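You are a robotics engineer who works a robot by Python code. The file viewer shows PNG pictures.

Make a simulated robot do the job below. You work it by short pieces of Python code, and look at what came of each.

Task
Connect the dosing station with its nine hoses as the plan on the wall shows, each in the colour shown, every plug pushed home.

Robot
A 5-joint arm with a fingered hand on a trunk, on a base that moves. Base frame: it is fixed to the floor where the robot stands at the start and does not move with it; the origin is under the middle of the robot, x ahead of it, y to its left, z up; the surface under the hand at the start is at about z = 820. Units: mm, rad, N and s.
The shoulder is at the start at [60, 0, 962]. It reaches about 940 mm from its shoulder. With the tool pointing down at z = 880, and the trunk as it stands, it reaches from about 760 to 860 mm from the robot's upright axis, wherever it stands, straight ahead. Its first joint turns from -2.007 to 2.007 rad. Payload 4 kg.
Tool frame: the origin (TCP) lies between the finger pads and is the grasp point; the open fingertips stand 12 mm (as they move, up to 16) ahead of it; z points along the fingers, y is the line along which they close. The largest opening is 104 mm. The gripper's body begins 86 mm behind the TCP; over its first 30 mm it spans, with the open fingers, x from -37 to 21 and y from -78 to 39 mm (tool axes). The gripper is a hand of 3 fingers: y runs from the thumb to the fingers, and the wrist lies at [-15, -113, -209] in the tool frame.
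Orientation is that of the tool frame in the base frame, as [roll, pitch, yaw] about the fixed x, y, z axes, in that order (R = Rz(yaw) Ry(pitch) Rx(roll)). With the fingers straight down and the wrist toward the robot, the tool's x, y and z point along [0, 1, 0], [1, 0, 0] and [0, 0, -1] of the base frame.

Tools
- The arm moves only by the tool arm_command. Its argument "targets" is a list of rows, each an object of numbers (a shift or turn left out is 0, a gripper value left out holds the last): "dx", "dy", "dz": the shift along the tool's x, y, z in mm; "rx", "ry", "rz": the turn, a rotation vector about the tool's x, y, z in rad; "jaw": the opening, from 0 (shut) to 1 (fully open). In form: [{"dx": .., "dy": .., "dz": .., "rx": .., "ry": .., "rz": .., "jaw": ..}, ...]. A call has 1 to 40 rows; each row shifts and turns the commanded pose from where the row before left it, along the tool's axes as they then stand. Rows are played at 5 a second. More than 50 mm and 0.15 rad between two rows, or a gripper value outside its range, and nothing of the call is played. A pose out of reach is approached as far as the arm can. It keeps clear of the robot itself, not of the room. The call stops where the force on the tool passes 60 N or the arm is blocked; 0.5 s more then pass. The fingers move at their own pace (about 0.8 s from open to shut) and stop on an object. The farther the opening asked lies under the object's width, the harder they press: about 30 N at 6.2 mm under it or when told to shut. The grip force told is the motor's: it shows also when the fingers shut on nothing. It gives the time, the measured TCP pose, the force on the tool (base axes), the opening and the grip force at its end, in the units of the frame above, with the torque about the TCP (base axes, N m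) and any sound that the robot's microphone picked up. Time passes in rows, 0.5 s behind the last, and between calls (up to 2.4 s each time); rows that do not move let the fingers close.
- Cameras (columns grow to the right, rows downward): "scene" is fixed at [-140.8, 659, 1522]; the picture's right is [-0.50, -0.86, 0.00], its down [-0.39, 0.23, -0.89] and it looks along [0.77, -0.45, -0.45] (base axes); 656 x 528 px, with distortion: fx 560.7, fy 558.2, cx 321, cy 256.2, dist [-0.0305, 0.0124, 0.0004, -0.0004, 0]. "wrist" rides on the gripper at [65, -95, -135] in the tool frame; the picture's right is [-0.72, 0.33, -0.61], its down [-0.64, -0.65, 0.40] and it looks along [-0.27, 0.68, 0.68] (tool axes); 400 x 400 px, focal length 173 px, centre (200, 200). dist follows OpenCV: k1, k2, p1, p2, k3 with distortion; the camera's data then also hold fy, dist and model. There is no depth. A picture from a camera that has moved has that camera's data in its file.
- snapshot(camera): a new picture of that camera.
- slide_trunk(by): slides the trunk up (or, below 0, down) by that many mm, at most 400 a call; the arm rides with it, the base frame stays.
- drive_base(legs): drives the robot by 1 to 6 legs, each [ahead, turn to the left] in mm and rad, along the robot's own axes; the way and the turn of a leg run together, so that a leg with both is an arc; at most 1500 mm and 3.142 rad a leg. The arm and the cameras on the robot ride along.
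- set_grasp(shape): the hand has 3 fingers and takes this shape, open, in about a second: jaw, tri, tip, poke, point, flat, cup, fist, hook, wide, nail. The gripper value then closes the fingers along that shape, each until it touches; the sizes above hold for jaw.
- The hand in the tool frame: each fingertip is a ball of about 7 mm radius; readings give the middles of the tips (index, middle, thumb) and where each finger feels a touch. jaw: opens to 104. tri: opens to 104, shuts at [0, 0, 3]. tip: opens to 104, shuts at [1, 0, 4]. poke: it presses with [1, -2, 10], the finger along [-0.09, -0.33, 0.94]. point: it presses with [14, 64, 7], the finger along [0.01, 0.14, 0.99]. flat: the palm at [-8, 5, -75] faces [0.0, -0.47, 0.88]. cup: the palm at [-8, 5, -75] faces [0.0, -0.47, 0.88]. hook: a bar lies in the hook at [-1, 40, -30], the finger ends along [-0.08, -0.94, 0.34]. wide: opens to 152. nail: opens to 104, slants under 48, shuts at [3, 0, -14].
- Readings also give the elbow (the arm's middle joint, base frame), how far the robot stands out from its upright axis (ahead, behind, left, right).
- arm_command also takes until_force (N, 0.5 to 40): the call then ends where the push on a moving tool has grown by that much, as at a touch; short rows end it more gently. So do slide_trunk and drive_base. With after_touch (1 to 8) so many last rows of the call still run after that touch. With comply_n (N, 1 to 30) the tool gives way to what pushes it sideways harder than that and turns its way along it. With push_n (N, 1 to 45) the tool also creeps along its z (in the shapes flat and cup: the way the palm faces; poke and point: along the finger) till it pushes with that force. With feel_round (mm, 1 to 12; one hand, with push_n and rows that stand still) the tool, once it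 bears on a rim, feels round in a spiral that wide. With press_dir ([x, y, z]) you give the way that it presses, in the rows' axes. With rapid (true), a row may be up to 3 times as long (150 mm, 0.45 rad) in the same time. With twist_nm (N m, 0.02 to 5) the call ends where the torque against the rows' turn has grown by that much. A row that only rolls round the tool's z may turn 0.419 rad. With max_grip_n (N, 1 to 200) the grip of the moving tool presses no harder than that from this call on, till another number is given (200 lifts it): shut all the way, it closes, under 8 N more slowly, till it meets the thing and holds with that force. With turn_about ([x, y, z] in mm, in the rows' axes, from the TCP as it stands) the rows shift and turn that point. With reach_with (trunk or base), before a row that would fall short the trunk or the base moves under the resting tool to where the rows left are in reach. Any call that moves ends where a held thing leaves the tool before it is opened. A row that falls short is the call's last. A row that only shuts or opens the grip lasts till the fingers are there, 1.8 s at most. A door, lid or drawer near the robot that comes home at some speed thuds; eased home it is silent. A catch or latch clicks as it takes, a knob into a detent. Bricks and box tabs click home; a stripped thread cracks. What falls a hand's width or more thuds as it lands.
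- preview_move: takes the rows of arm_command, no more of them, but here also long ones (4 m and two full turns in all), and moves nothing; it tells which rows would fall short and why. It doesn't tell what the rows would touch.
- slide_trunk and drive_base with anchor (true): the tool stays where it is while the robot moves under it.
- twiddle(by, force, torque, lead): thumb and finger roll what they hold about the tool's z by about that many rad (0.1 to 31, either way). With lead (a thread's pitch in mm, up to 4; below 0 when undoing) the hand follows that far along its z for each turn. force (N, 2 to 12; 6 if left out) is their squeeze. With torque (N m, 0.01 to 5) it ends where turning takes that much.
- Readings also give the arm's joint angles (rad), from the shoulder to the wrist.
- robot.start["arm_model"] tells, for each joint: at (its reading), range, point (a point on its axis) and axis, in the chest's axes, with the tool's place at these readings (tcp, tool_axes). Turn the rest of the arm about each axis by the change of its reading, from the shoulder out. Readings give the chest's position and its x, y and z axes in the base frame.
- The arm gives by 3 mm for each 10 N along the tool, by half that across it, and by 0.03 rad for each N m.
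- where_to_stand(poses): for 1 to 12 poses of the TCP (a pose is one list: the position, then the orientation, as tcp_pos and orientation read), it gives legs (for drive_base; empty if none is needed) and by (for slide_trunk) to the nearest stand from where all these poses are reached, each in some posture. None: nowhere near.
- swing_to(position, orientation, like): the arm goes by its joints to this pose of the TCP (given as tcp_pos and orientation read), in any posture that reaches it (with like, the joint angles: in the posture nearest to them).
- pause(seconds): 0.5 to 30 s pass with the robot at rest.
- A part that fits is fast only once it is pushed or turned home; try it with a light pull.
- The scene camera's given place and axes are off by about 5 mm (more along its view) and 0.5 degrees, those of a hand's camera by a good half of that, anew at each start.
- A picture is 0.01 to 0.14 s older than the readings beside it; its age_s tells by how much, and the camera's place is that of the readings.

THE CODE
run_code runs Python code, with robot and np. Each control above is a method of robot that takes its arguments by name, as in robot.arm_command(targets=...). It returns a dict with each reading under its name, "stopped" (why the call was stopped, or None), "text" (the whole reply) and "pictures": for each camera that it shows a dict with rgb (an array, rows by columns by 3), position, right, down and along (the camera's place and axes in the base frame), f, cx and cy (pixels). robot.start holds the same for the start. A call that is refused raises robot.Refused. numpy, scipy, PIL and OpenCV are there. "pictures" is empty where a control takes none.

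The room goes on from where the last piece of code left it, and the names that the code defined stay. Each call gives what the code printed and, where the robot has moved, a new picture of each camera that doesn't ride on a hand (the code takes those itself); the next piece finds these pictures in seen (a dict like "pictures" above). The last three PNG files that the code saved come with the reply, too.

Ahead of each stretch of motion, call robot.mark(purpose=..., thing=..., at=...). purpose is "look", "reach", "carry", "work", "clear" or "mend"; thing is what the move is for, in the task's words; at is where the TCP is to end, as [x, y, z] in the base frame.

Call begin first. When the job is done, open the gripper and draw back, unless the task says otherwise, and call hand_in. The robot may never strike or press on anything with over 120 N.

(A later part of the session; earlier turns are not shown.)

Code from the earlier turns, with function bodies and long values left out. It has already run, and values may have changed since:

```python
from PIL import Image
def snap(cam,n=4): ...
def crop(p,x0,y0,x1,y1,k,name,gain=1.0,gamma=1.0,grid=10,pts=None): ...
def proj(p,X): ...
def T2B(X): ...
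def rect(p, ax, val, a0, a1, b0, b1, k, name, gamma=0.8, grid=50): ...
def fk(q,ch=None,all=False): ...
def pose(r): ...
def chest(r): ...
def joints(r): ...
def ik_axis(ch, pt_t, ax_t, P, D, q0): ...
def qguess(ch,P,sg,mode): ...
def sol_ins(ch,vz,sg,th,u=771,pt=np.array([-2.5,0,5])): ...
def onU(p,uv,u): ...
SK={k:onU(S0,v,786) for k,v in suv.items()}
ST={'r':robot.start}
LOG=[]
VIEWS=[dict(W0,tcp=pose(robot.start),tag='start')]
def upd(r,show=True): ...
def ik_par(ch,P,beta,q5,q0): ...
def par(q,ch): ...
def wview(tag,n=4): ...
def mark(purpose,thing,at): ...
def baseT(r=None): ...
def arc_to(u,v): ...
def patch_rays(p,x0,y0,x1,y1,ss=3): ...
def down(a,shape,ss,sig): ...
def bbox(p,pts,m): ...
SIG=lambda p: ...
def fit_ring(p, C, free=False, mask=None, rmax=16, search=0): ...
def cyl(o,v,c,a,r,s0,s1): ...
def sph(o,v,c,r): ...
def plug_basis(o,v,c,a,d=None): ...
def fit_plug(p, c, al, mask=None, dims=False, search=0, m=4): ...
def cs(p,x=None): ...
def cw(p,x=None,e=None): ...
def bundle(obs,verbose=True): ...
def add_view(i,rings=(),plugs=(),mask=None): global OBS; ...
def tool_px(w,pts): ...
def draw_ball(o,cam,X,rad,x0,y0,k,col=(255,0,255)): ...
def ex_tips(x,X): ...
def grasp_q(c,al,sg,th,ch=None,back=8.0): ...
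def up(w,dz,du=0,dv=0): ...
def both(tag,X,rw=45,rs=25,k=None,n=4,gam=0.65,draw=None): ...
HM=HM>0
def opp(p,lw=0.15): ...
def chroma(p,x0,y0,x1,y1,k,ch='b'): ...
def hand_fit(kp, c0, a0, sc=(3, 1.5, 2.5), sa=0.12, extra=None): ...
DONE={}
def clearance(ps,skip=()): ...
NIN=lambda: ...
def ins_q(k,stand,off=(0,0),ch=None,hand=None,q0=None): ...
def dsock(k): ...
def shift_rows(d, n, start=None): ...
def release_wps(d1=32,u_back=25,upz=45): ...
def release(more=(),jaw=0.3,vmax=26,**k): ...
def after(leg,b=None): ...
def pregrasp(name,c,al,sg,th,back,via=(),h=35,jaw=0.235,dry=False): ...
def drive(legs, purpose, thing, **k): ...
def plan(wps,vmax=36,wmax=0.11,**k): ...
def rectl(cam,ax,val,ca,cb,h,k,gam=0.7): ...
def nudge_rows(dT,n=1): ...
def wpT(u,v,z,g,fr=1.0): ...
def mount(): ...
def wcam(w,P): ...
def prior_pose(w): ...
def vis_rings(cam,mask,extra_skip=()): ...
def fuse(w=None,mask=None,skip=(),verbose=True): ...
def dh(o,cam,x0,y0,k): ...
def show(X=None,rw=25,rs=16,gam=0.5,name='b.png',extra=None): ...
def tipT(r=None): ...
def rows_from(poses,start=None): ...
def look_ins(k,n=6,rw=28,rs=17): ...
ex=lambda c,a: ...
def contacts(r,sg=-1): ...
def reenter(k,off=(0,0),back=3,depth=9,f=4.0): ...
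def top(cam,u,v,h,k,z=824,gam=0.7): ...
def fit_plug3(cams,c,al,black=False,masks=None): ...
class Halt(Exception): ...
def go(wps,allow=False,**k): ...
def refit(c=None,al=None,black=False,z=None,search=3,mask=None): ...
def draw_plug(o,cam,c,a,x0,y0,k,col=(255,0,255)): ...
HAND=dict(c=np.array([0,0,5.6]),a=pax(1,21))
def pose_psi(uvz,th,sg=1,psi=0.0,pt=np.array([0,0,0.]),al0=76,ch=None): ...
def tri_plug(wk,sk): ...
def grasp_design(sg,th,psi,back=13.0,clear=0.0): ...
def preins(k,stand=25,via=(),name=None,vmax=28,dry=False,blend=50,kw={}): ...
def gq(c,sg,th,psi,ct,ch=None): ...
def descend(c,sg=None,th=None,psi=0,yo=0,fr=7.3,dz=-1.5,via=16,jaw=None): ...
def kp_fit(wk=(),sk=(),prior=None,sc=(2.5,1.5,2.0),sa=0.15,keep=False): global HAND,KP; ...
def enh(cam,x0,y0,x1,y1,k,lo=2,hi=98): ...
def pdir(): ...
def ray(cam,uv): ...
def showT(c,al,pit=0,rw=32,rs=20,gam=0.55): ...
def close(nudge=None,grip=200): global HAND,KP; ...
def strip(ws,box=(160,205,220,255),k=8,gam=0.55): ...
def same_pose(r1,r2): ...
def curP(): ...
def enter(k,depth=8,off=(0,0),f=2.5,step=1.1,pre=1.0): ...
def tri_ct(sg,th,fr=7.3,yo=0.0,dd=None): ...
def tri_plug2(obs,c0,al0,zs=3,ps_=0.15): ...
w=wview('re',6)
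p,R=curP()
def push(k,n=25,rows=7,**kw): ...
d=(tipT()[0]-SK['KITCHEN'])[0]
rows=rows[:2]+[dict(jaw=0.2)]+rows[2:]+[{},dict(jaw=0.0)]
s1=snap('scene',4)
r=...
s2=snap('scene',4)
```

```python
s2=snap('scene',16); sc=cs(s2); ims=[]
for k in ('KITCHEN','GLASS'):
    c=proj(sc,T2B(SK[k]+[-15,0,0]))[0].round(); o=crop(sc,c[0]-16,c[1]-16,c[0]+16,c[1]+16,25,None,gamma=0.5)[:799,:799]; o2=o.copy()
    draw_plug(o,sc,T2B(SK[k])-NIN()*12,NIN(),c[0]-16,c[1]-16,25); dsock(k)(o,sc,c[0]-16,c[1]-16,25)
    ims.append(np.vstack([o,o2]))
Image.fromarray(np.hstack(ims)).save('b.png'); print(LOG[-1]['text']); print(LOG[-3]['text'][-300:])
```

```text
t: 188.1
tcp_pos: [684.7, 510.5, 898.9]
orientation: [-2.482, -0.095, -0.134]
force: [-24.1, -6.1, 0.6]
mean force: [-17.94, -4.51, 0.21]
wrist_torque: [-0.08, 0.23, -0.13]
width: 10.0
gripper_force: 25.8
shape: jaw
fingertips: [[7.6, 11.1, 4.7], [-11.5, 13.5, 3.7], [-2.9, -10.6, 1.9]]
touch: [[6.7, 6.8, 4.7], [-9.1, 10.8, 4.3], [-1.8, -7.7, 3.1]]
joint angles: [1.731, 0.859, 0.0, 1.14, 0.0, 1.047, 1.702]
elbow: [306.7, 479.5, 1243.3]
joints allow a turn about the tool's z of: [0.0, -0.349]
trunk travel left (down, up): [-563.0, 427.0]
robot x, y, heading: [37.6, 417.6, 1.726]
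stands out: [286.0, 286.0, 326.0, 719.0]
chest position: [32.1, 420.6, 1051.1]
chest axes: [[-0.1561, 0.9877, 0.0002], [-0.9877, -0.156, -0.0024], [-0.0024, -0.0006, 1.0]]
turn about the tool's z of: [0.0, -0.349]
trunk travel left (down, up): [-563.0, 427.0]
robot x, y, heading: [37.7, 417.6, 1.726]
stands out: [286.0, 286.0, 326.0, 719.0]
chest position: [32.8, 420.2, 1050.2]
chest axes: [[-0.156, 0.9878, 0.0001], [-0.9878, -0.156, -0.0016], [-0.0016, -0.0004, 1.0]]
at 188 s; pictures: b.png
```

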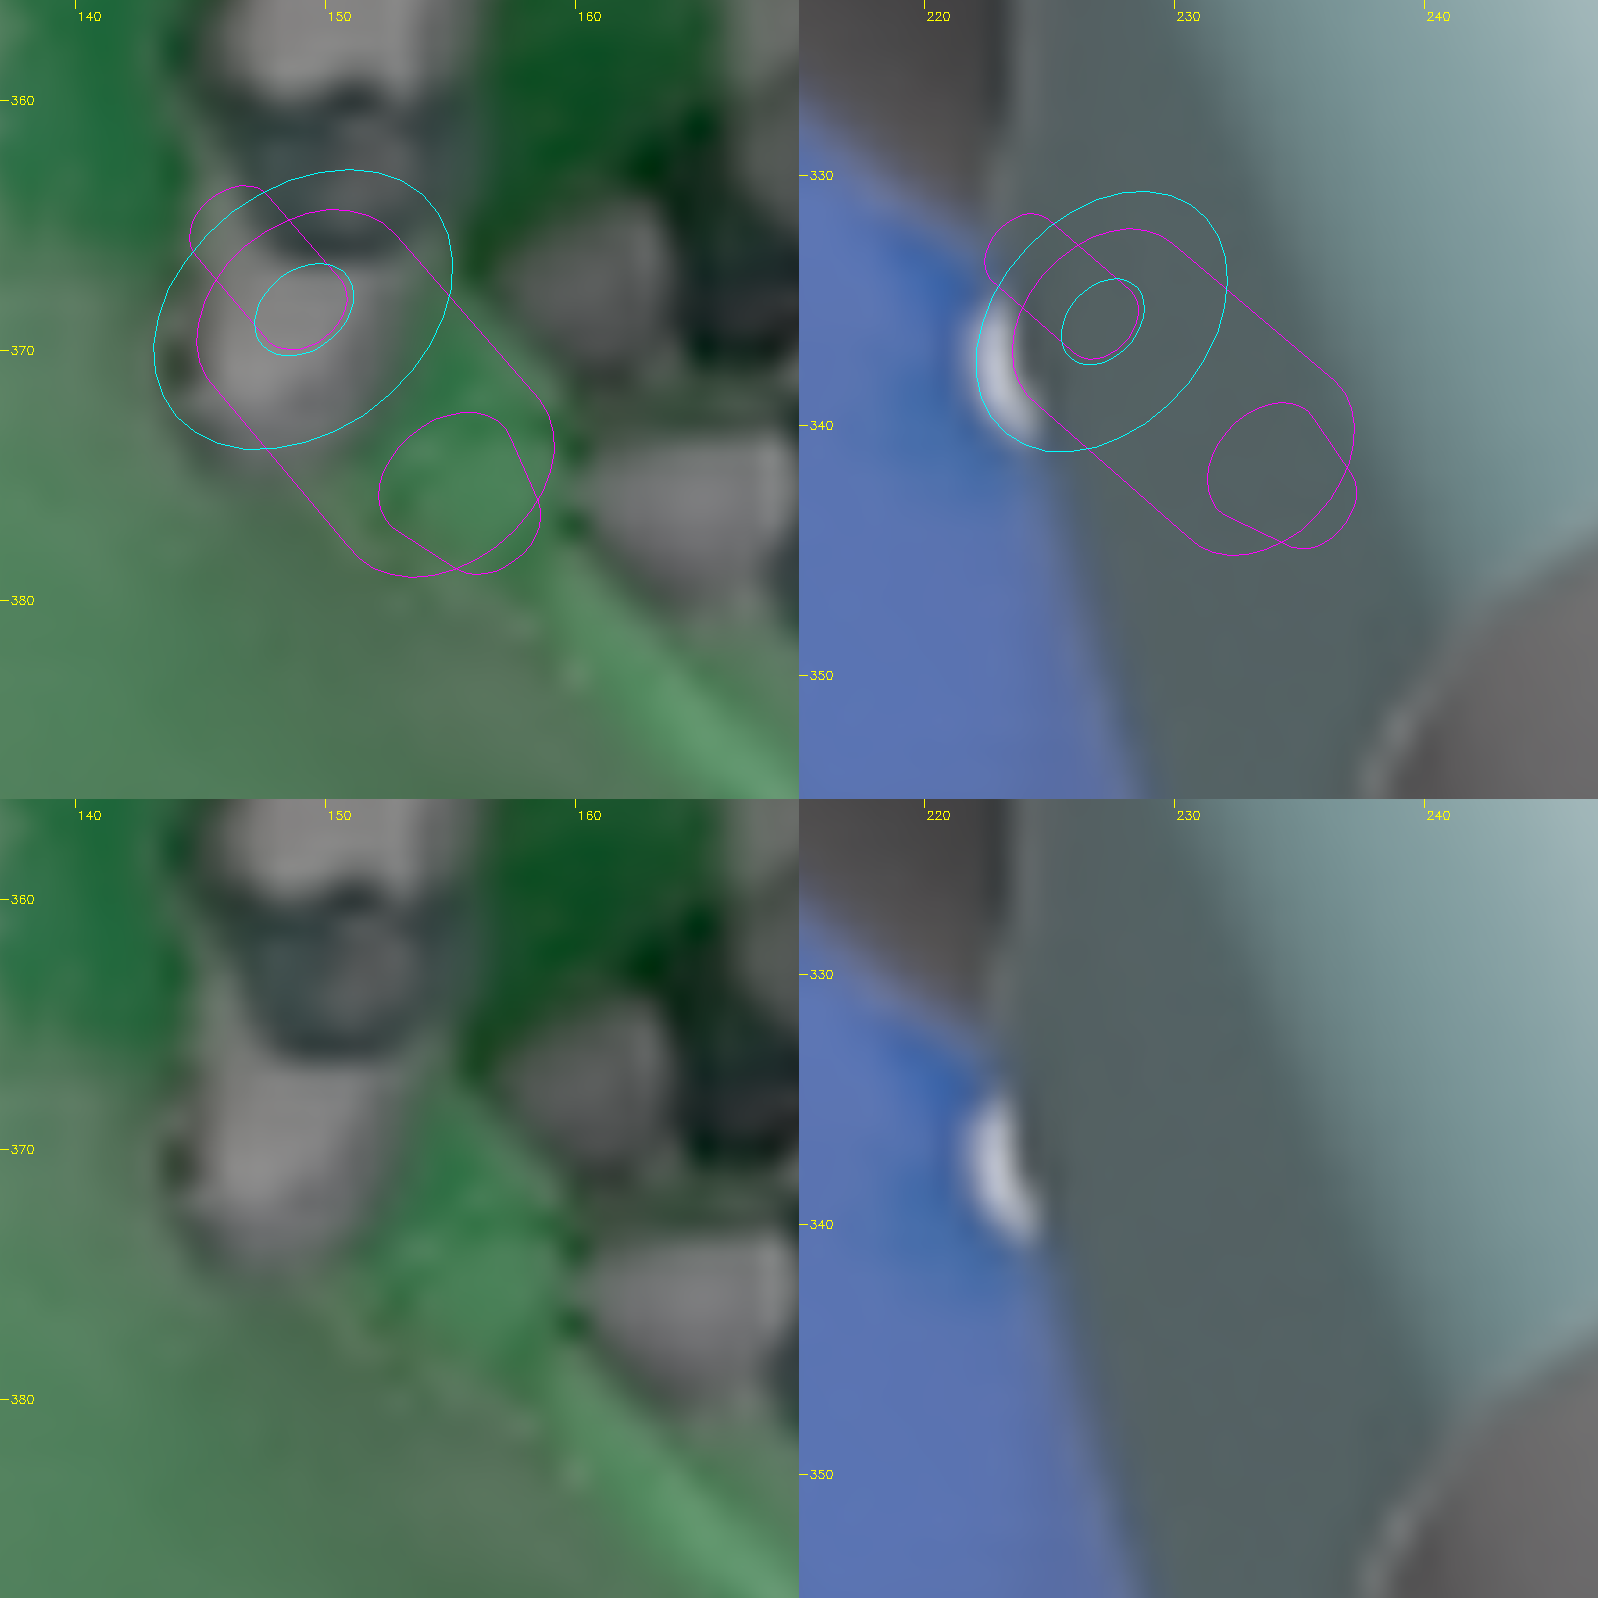

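```python
rows=shift_rows(-NIN()*8,2); r2=shift_rows(-NIN()*36+T2B([0,0.7,1.2]),7)
ch=chest(ST['r']); q0=joints(ST['r']); pf,Rf=fk(q0,ch); pt=HAND['c']+26*HAND['a']; P=pf+Rf@pt; D=Rf@HAND['a']; ps=[]; q=q0
for d in (4,8,12,18,25,31,35,36):
    q,e=ik_axis(ch,pt,HAND['a'],P-NIN()*d+T2B([0,0.7,1.2])*d/36,D,q); ps.append(fk(q,ch))
rows=rows_from(ps,start=(pf,Rf)); rows=rows[:2]+[dict(jaw=0.23)]+rows[2:]+[dict(jaw=0.0)]
mark('work','push the plug home in KITCHEN',par(ins_q('KITCHEN',0),chest(ST['r']))[:3])
r=upd(robot.arm_command(targets=rows,max_grip_n=16)); print(tipT()[0]-SK['KITCHEN'])
s1=snap('scene',8); w=wview('behind',4)
sc=cs(s1); o=crop(sc,138,355,178,395,20,None,gamma=0.45); draw_plug(o,sc,T2B(SK['KITCHEN'])-NIN()*16,NIN(),138,355,20)
Image.fromarray(np.hstack([o,crop(w,155,195,235,275,10,None,gamma=0.45)])).save('b.png')
```

```text
t 192.0 stop None tcpT [727.27 400.76 899.7 ] F_T [-2.45 -1.44  0.4 ] Tq [-0.05 -0.01  0.  ] w 0.1 gf 4.8 tips [[6.1, 7.2, 4.9], [-11.9, 7.0, 5.8], [0.4, -11.9, 3.6]] q [1.74 0.75 1.33 0.95 1.7 ] base [101.04 406.93] 90.1 cz 1050.1 {'touch': [[7.8, 3.1, 6.7], None, None], "joints allow a turn about the tool's z of": [0.0, -0.349]}
[-13.8    0.27  -0.46]
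at 192 s; pictures: scene, b.png
```

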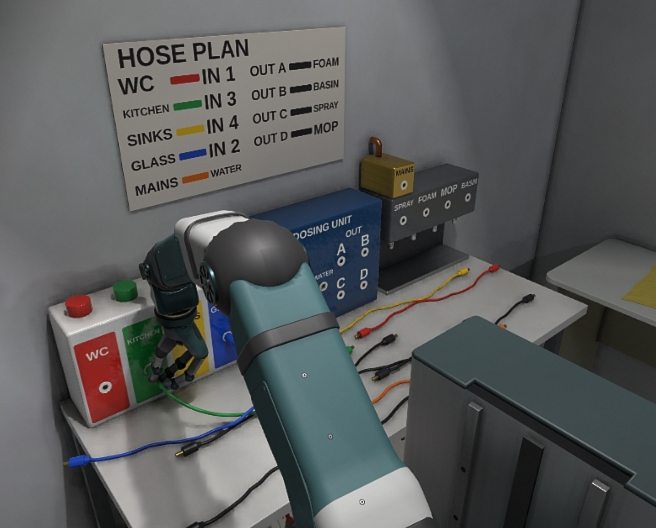

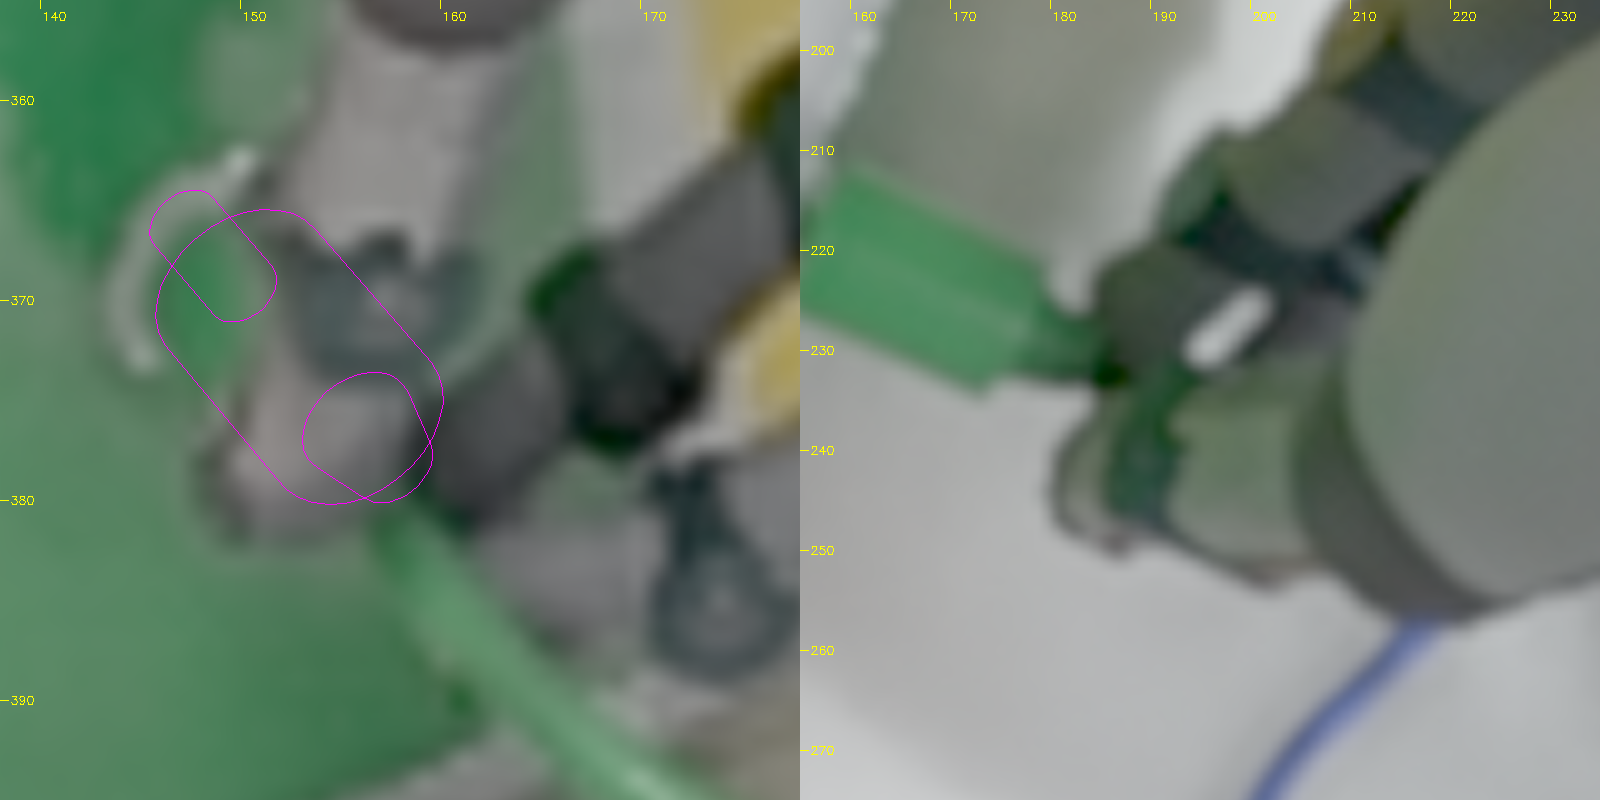

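```python
w=wview('behind',8); ST['W']=w; ST['S']=snap('scene',8); fuse()
def show_home(k,gap=0,rw=28,rs=17,gam=0.45):
    ims=[]
    for cam,r_ in ((wcam(ST['W'],curP()),rw),(cs(ST['S']),rs)):
        c=proj(cam,T2B(SK[k]+[-18,0,0]))[0].round(); kk=400/r_; o=crop(cam,c[0]-r_,c[1]-r_,c[0]+r_,c[1]+r_,kk,None,gamma=gam)[:799,:799]; o2=o.copy()
        draw_plug(o,cam,T2B(SK[k])-NIN()*(12+gap),NIN(),c[0]-r_,c[1]-r_,kk); dsock(k)(o,cam,c[0]-r_,c[1]-r_,kk); ims.append(np.vstack([o,o2]))
    Image.fromarray(np.hstack(ims)).save('b.png')
show_home('KITCHEN')
```

```text
fuse [] shift [0. 0. 0.] res [] vs reading [ 0.04 -0.08  0.3 ]
at 192 s; pictures: b.png
```

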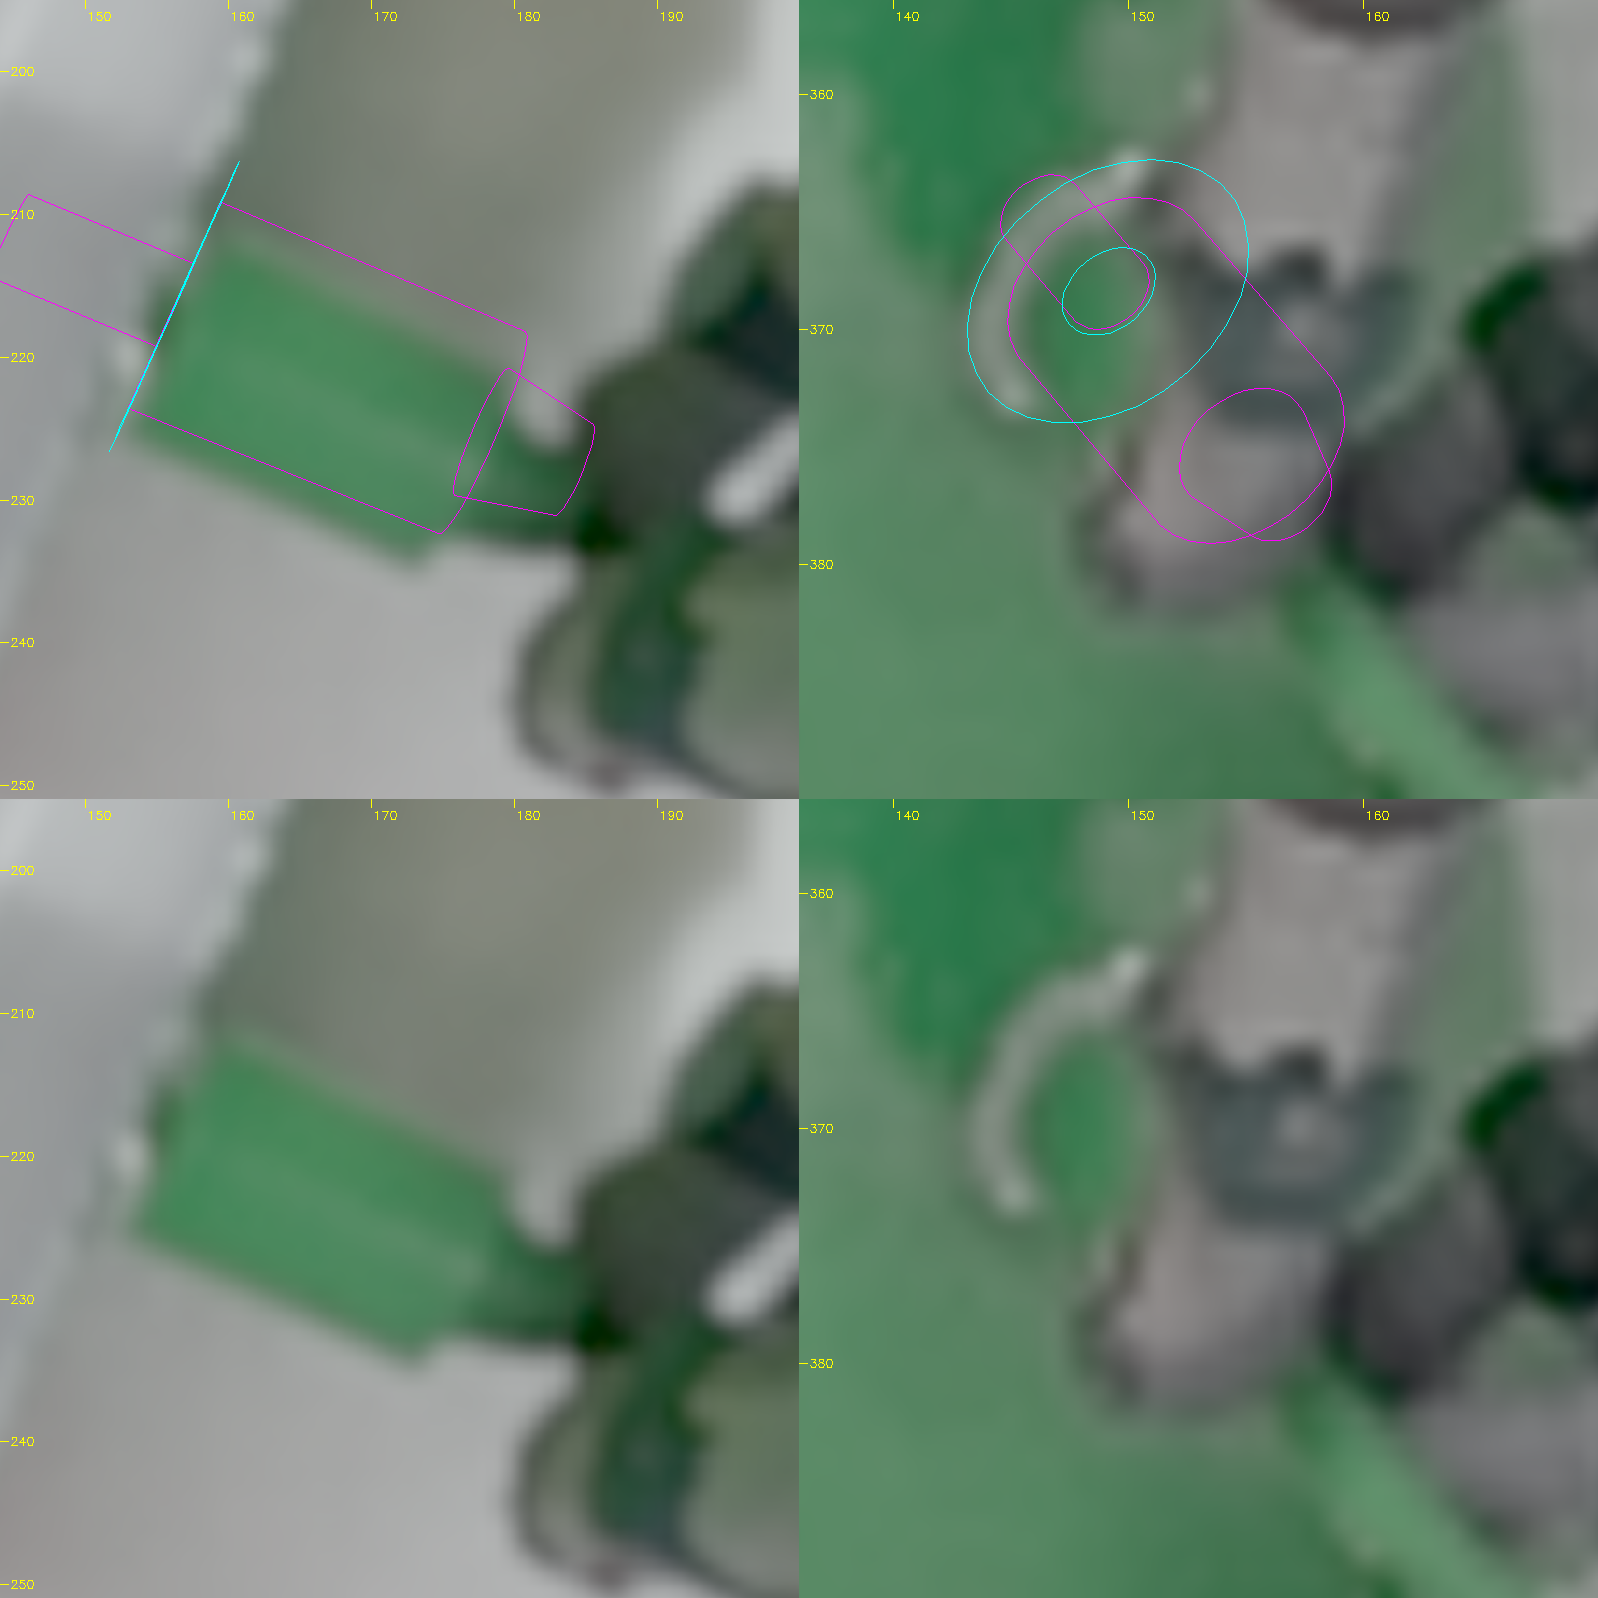

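```python
p,R=pose(ST['r']); d=R@np.array([0,0.5,1.5]); d=d-NIN()*(d@NIN())
rows=shift_rows(d+NIN()*2,2)+[{}]*10
mark('work','push the plug home in KITCHEN',p+NIN()*8)
r=upd(robot.arm_command(targets=rows,push_n=28,press_dir=pdir(),max_grip_n=20)); print(tipT()[0]-SK['KITCHEN'])
w=wview('pushed',8); ST['W']=w; ST['S']=snap('scene',8); fuse(); show_home('KITCHEN')
```

```text
t 194.9 stop None tcpT [738.78 399.28 898.2 ] F_T [-26.39  -4.42   0.3 ] Tq [-0.01  0.13  0.02] w 0.1 gf 5.3 tips [[6.1, 7.2, 4.9], [-10.8, 6.6, 5.4], [-5.2, -11.1, 4.4]] q [1.74 0.81 1.24 1.   1.7 ] base [101.04 406.93] 90.1 cz 1050.7 {'mean force': [-20.02, -7.47, 0.84], 'touch': [[6.4, 4.0, 6.4], None, [-0.8, -5.4, 6.2]], "joints allow a turn about the tool's z of": [0.0, -0.349], 'heard': 'snap'}
[-2.34 -1.27 -2.27]
fuse [] shift [0. 0. 0.] res [] vs reading [-1.23 -0.48  0.41]
at 195 s; pictures: scene, b.png
```

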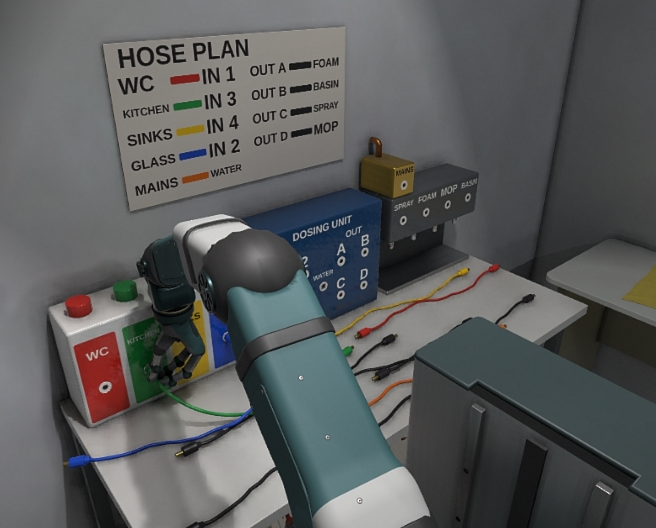

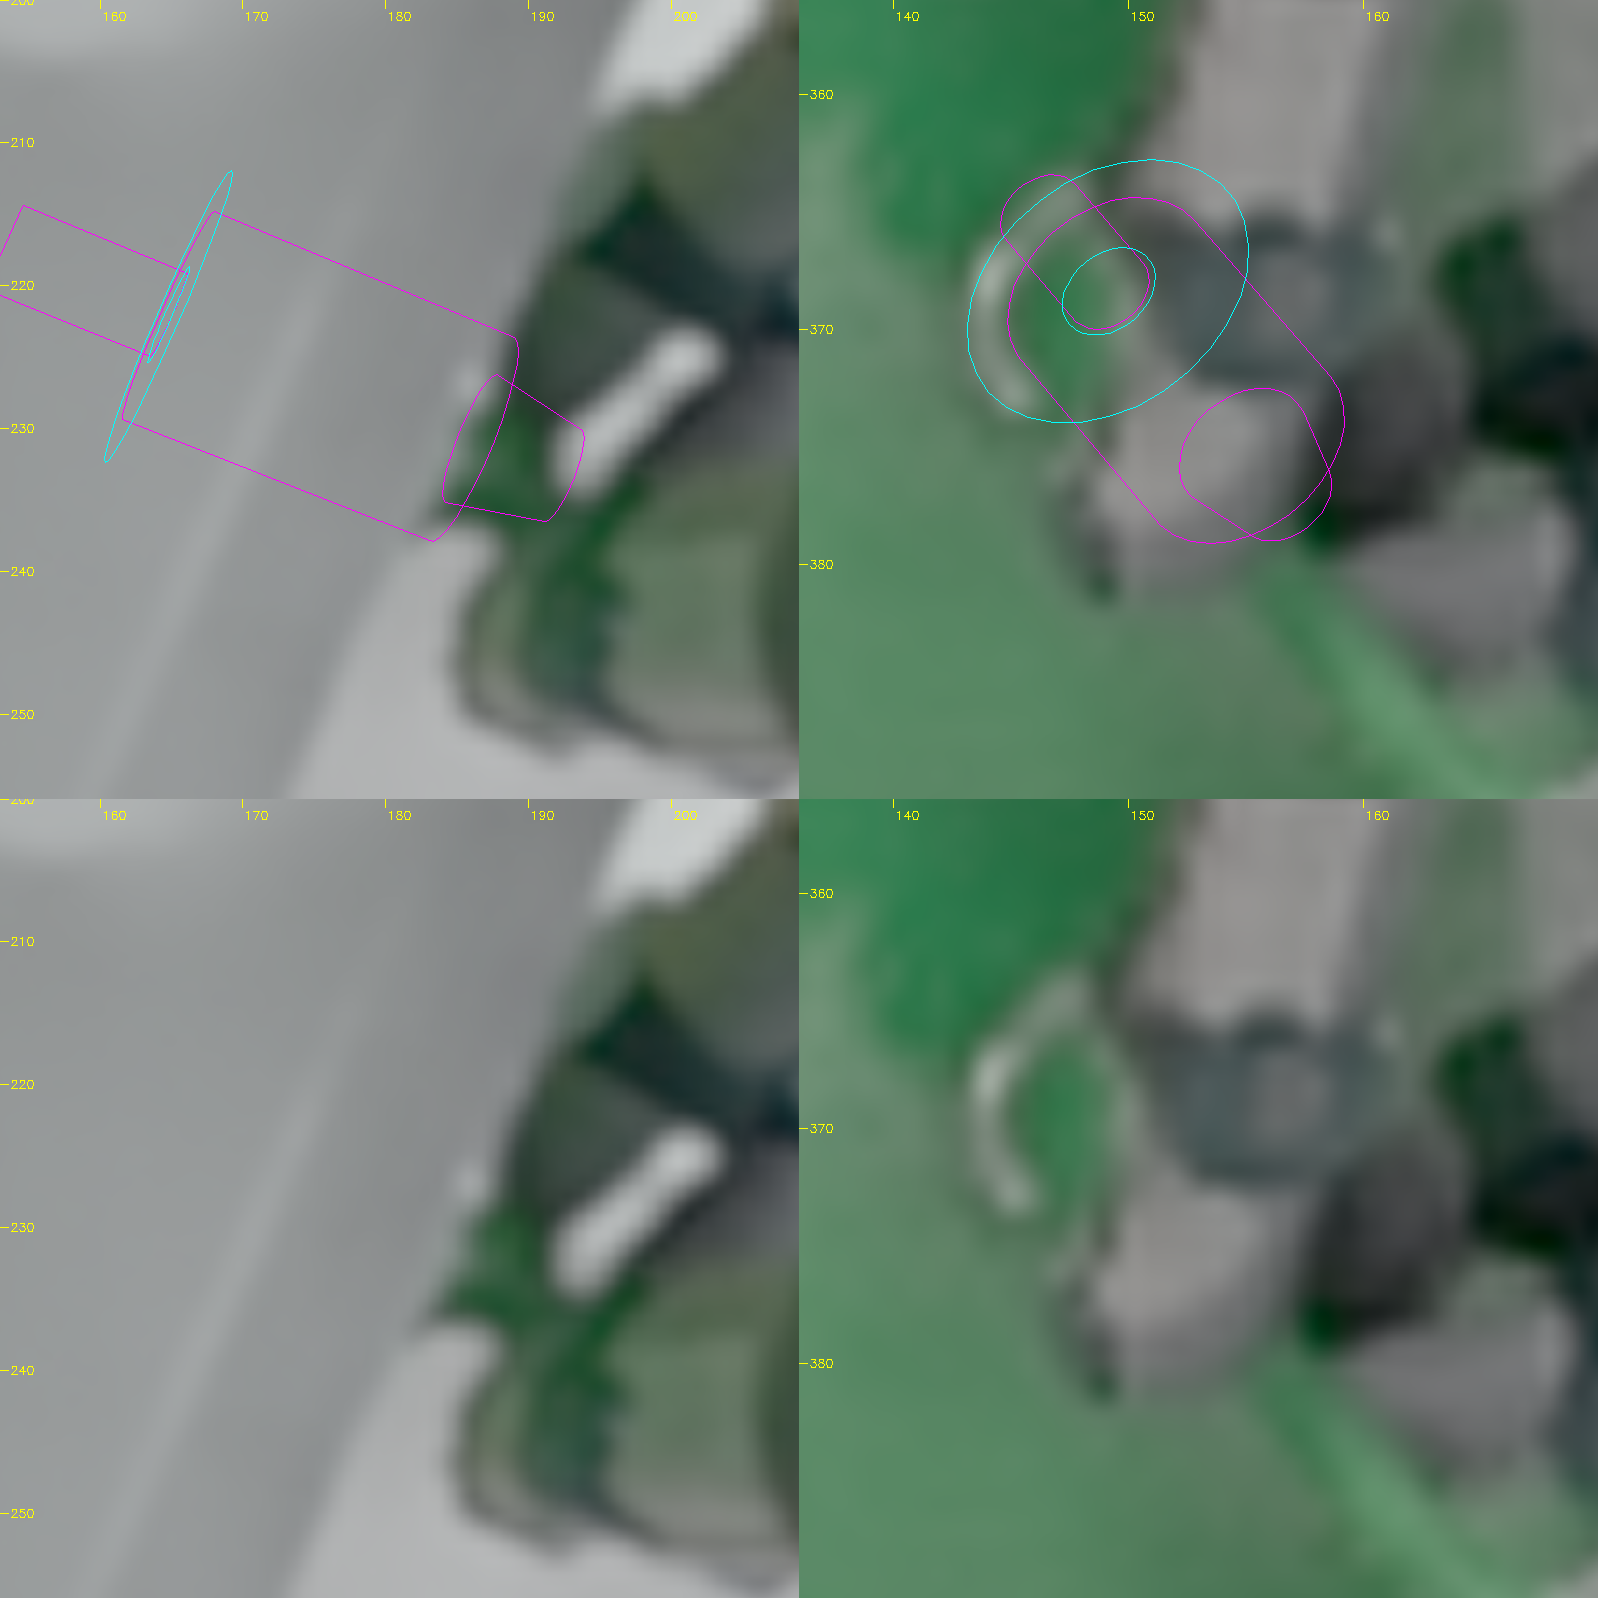

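```python
DONE['KITCHEN']='green'
def release(more=(),jaw=0.3,vmax=26,back=11,pull=True):
    ch=chest(ST['r']); rows=shift_rows(-NIN()*back,3)
    wps=release_wps()+list(more); qs,ps=plan(wps,vmax=vmax,blend=20)
    p,R=pose(ST['r']); d=-NIN()*2
    rows=rows+[dict(jaw=jaw),{}]+rows_from(ps)
    print(clearance(ps[3:],skip=DONE),len(rows)); assert 'every row' in robot.preview_move(targets=rows)['text']
    mark('clear','the plug',ps[-1][0]); r=upd(robot.arm_command(targets=rows,max_grip_n=16)); return r
ch=chest(ST['r']); g0=par(joints(ST['r']),ch)
gE=np.r_[T2B([660,372,975]),2.75,0.6]
r=release(more=[gE],back=12)
both('after KITCHEN',T2B(SK['KITCHEN']+[-15,0,0])); fuse(mask=HM); show_home('KITCHEN')
Image.fromarray(rect(cs(ST['S']),2,824,-560,620,410,790,1.35,None,gamma=0.75,grid=50)).save('c.png')
```

```text
{} 21
t 200.0 stop None tcpT [657.74 375.19 973.1 ] F_T [-0.81  0.63  0.  ] Tq [0.02 0.01 0.  ] w 32.4 gf 0.1 tips [[5.9, 23.1, 3.8], [-11.5, 23.8, 4.1], [0.1, -23.7, 3.4]] q [1.8  0.41 1.7  0.63 0.6 ] base [101.04 406.93] 90.1 cz 1049.5 {"joints allow a turn about the tool's z of": [0.0, 0.0]}
fuse ['WC', 'SINKS', '1', '2', 'WATER', 'A', 'B', 'C', 'D'] shift [-0.59 -1.15  0.07] res [ 0.  -0.   0.1  0.1  0.1 -0.  -0.   0.   0.2 -0.1  0.1 -0.  -0.2  0.   0.1  0.1 -0.1  0.1] vs reading [-0.61 -1.02 -0.3 ]
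at 200 s; pictures: scene, a.png, b.png, c.png
```

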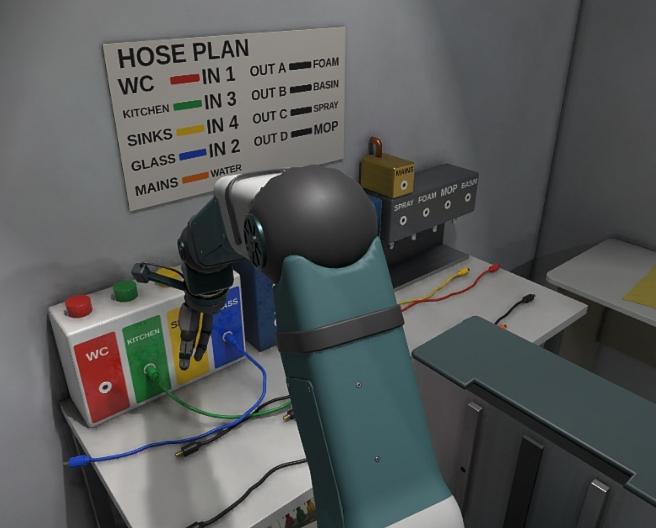

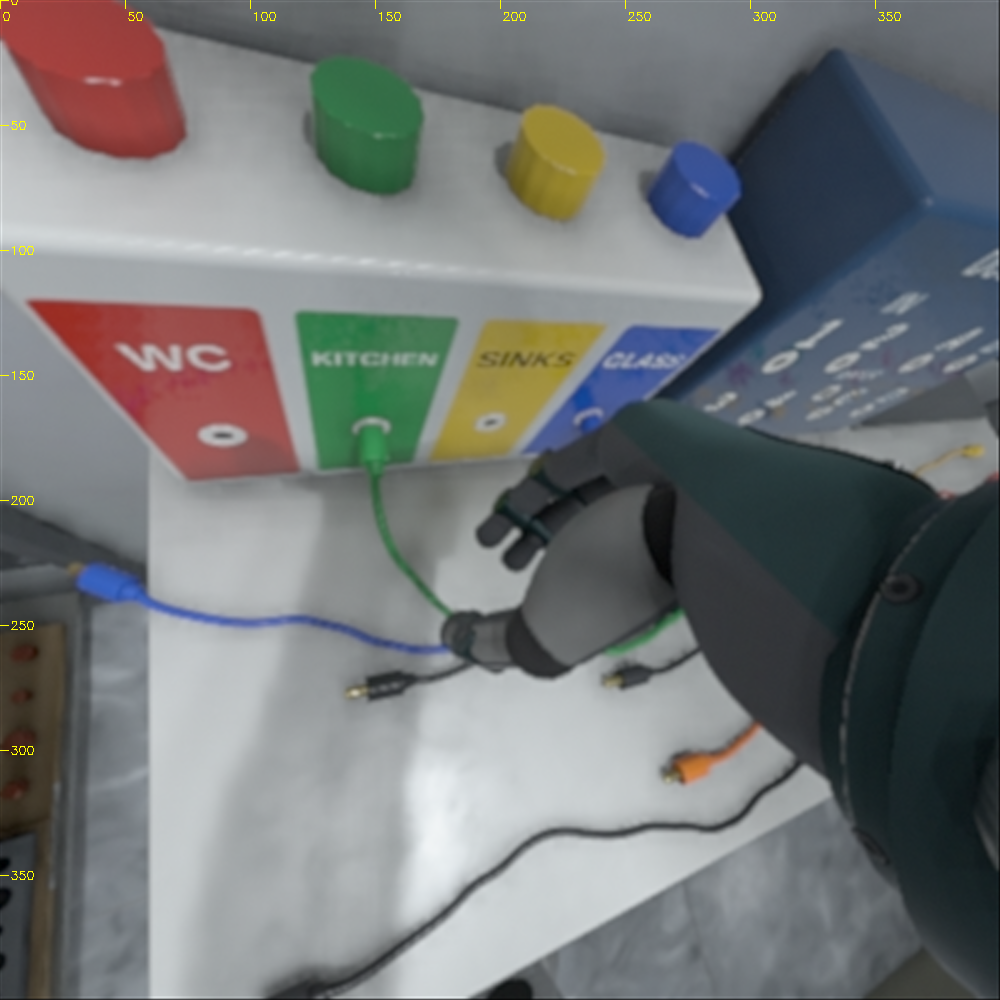

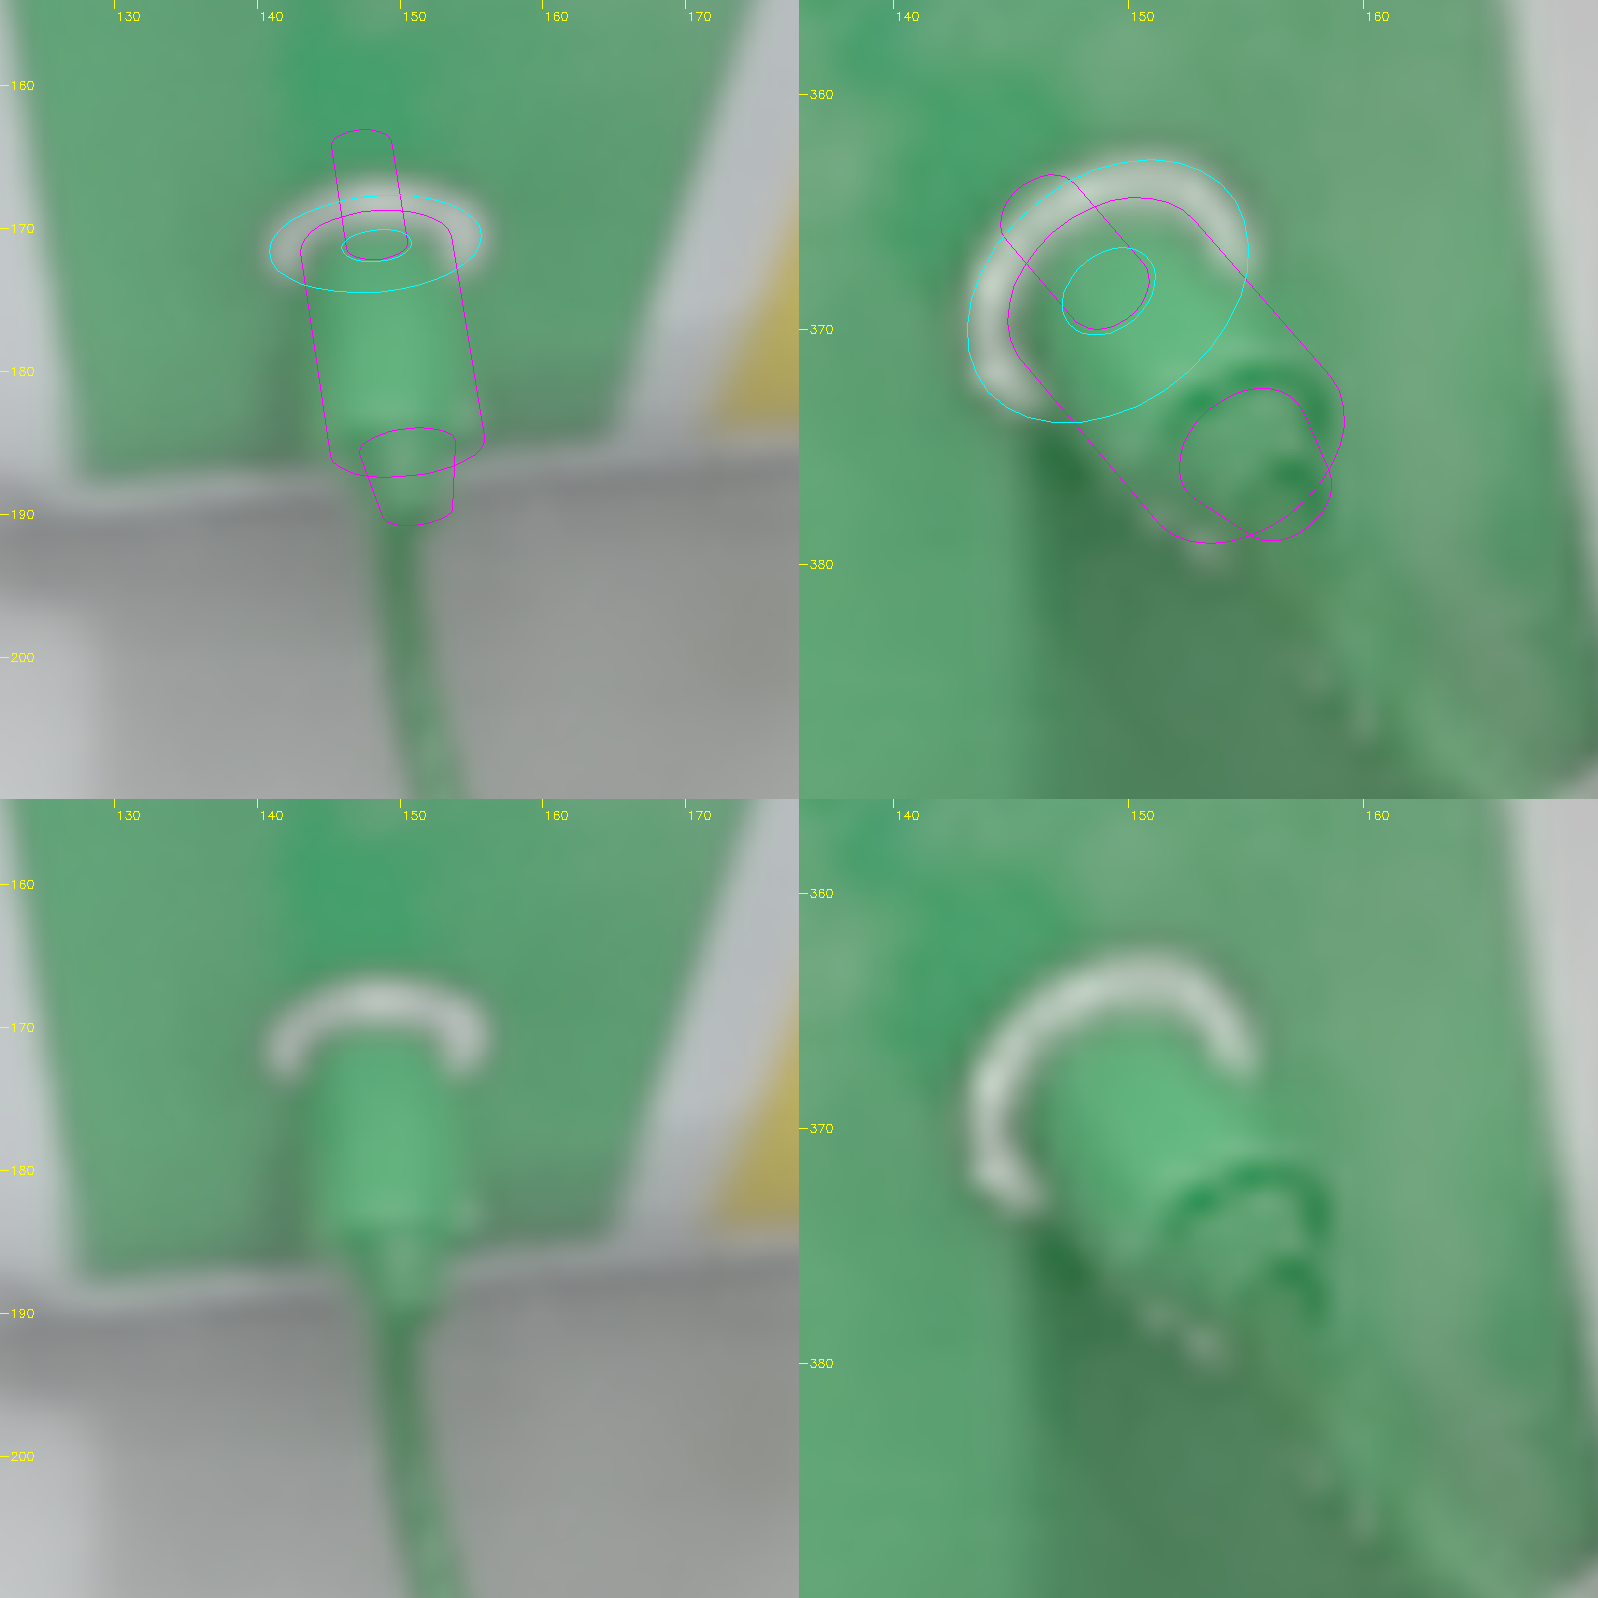

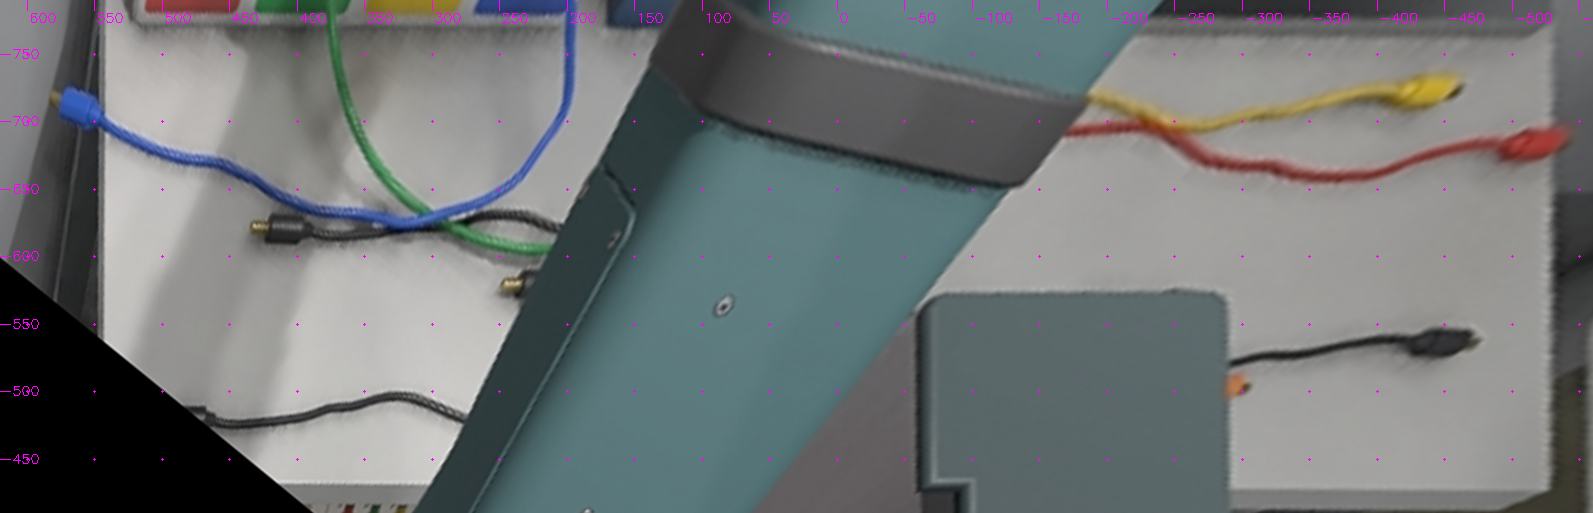

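```python
w0=[w for w in VIEWS if w.get('read') and abs(w['read']['t']-182.6)<0.05][0]; wc0=wcam(w0,w0['P'])
w1=[w for w in VIEWS if w.get('read') and abs(w['read']['t']-192.0)<0.05][-1]; wc1=wcam(w1,w1['P'])
Image.fromarray(np.hstack([top(wc0,640,40,130,3.07,z=828),top(wc1,640,40,130,3.07,z=828)])).save('a.png')
print(baseT())
```

```text
(np.float64(98.86561042080793), np.float64(410.50729722639653), np.float64(90.18096721888627), np.float64(1049.5))
at 200 s; pictures: a.png
```

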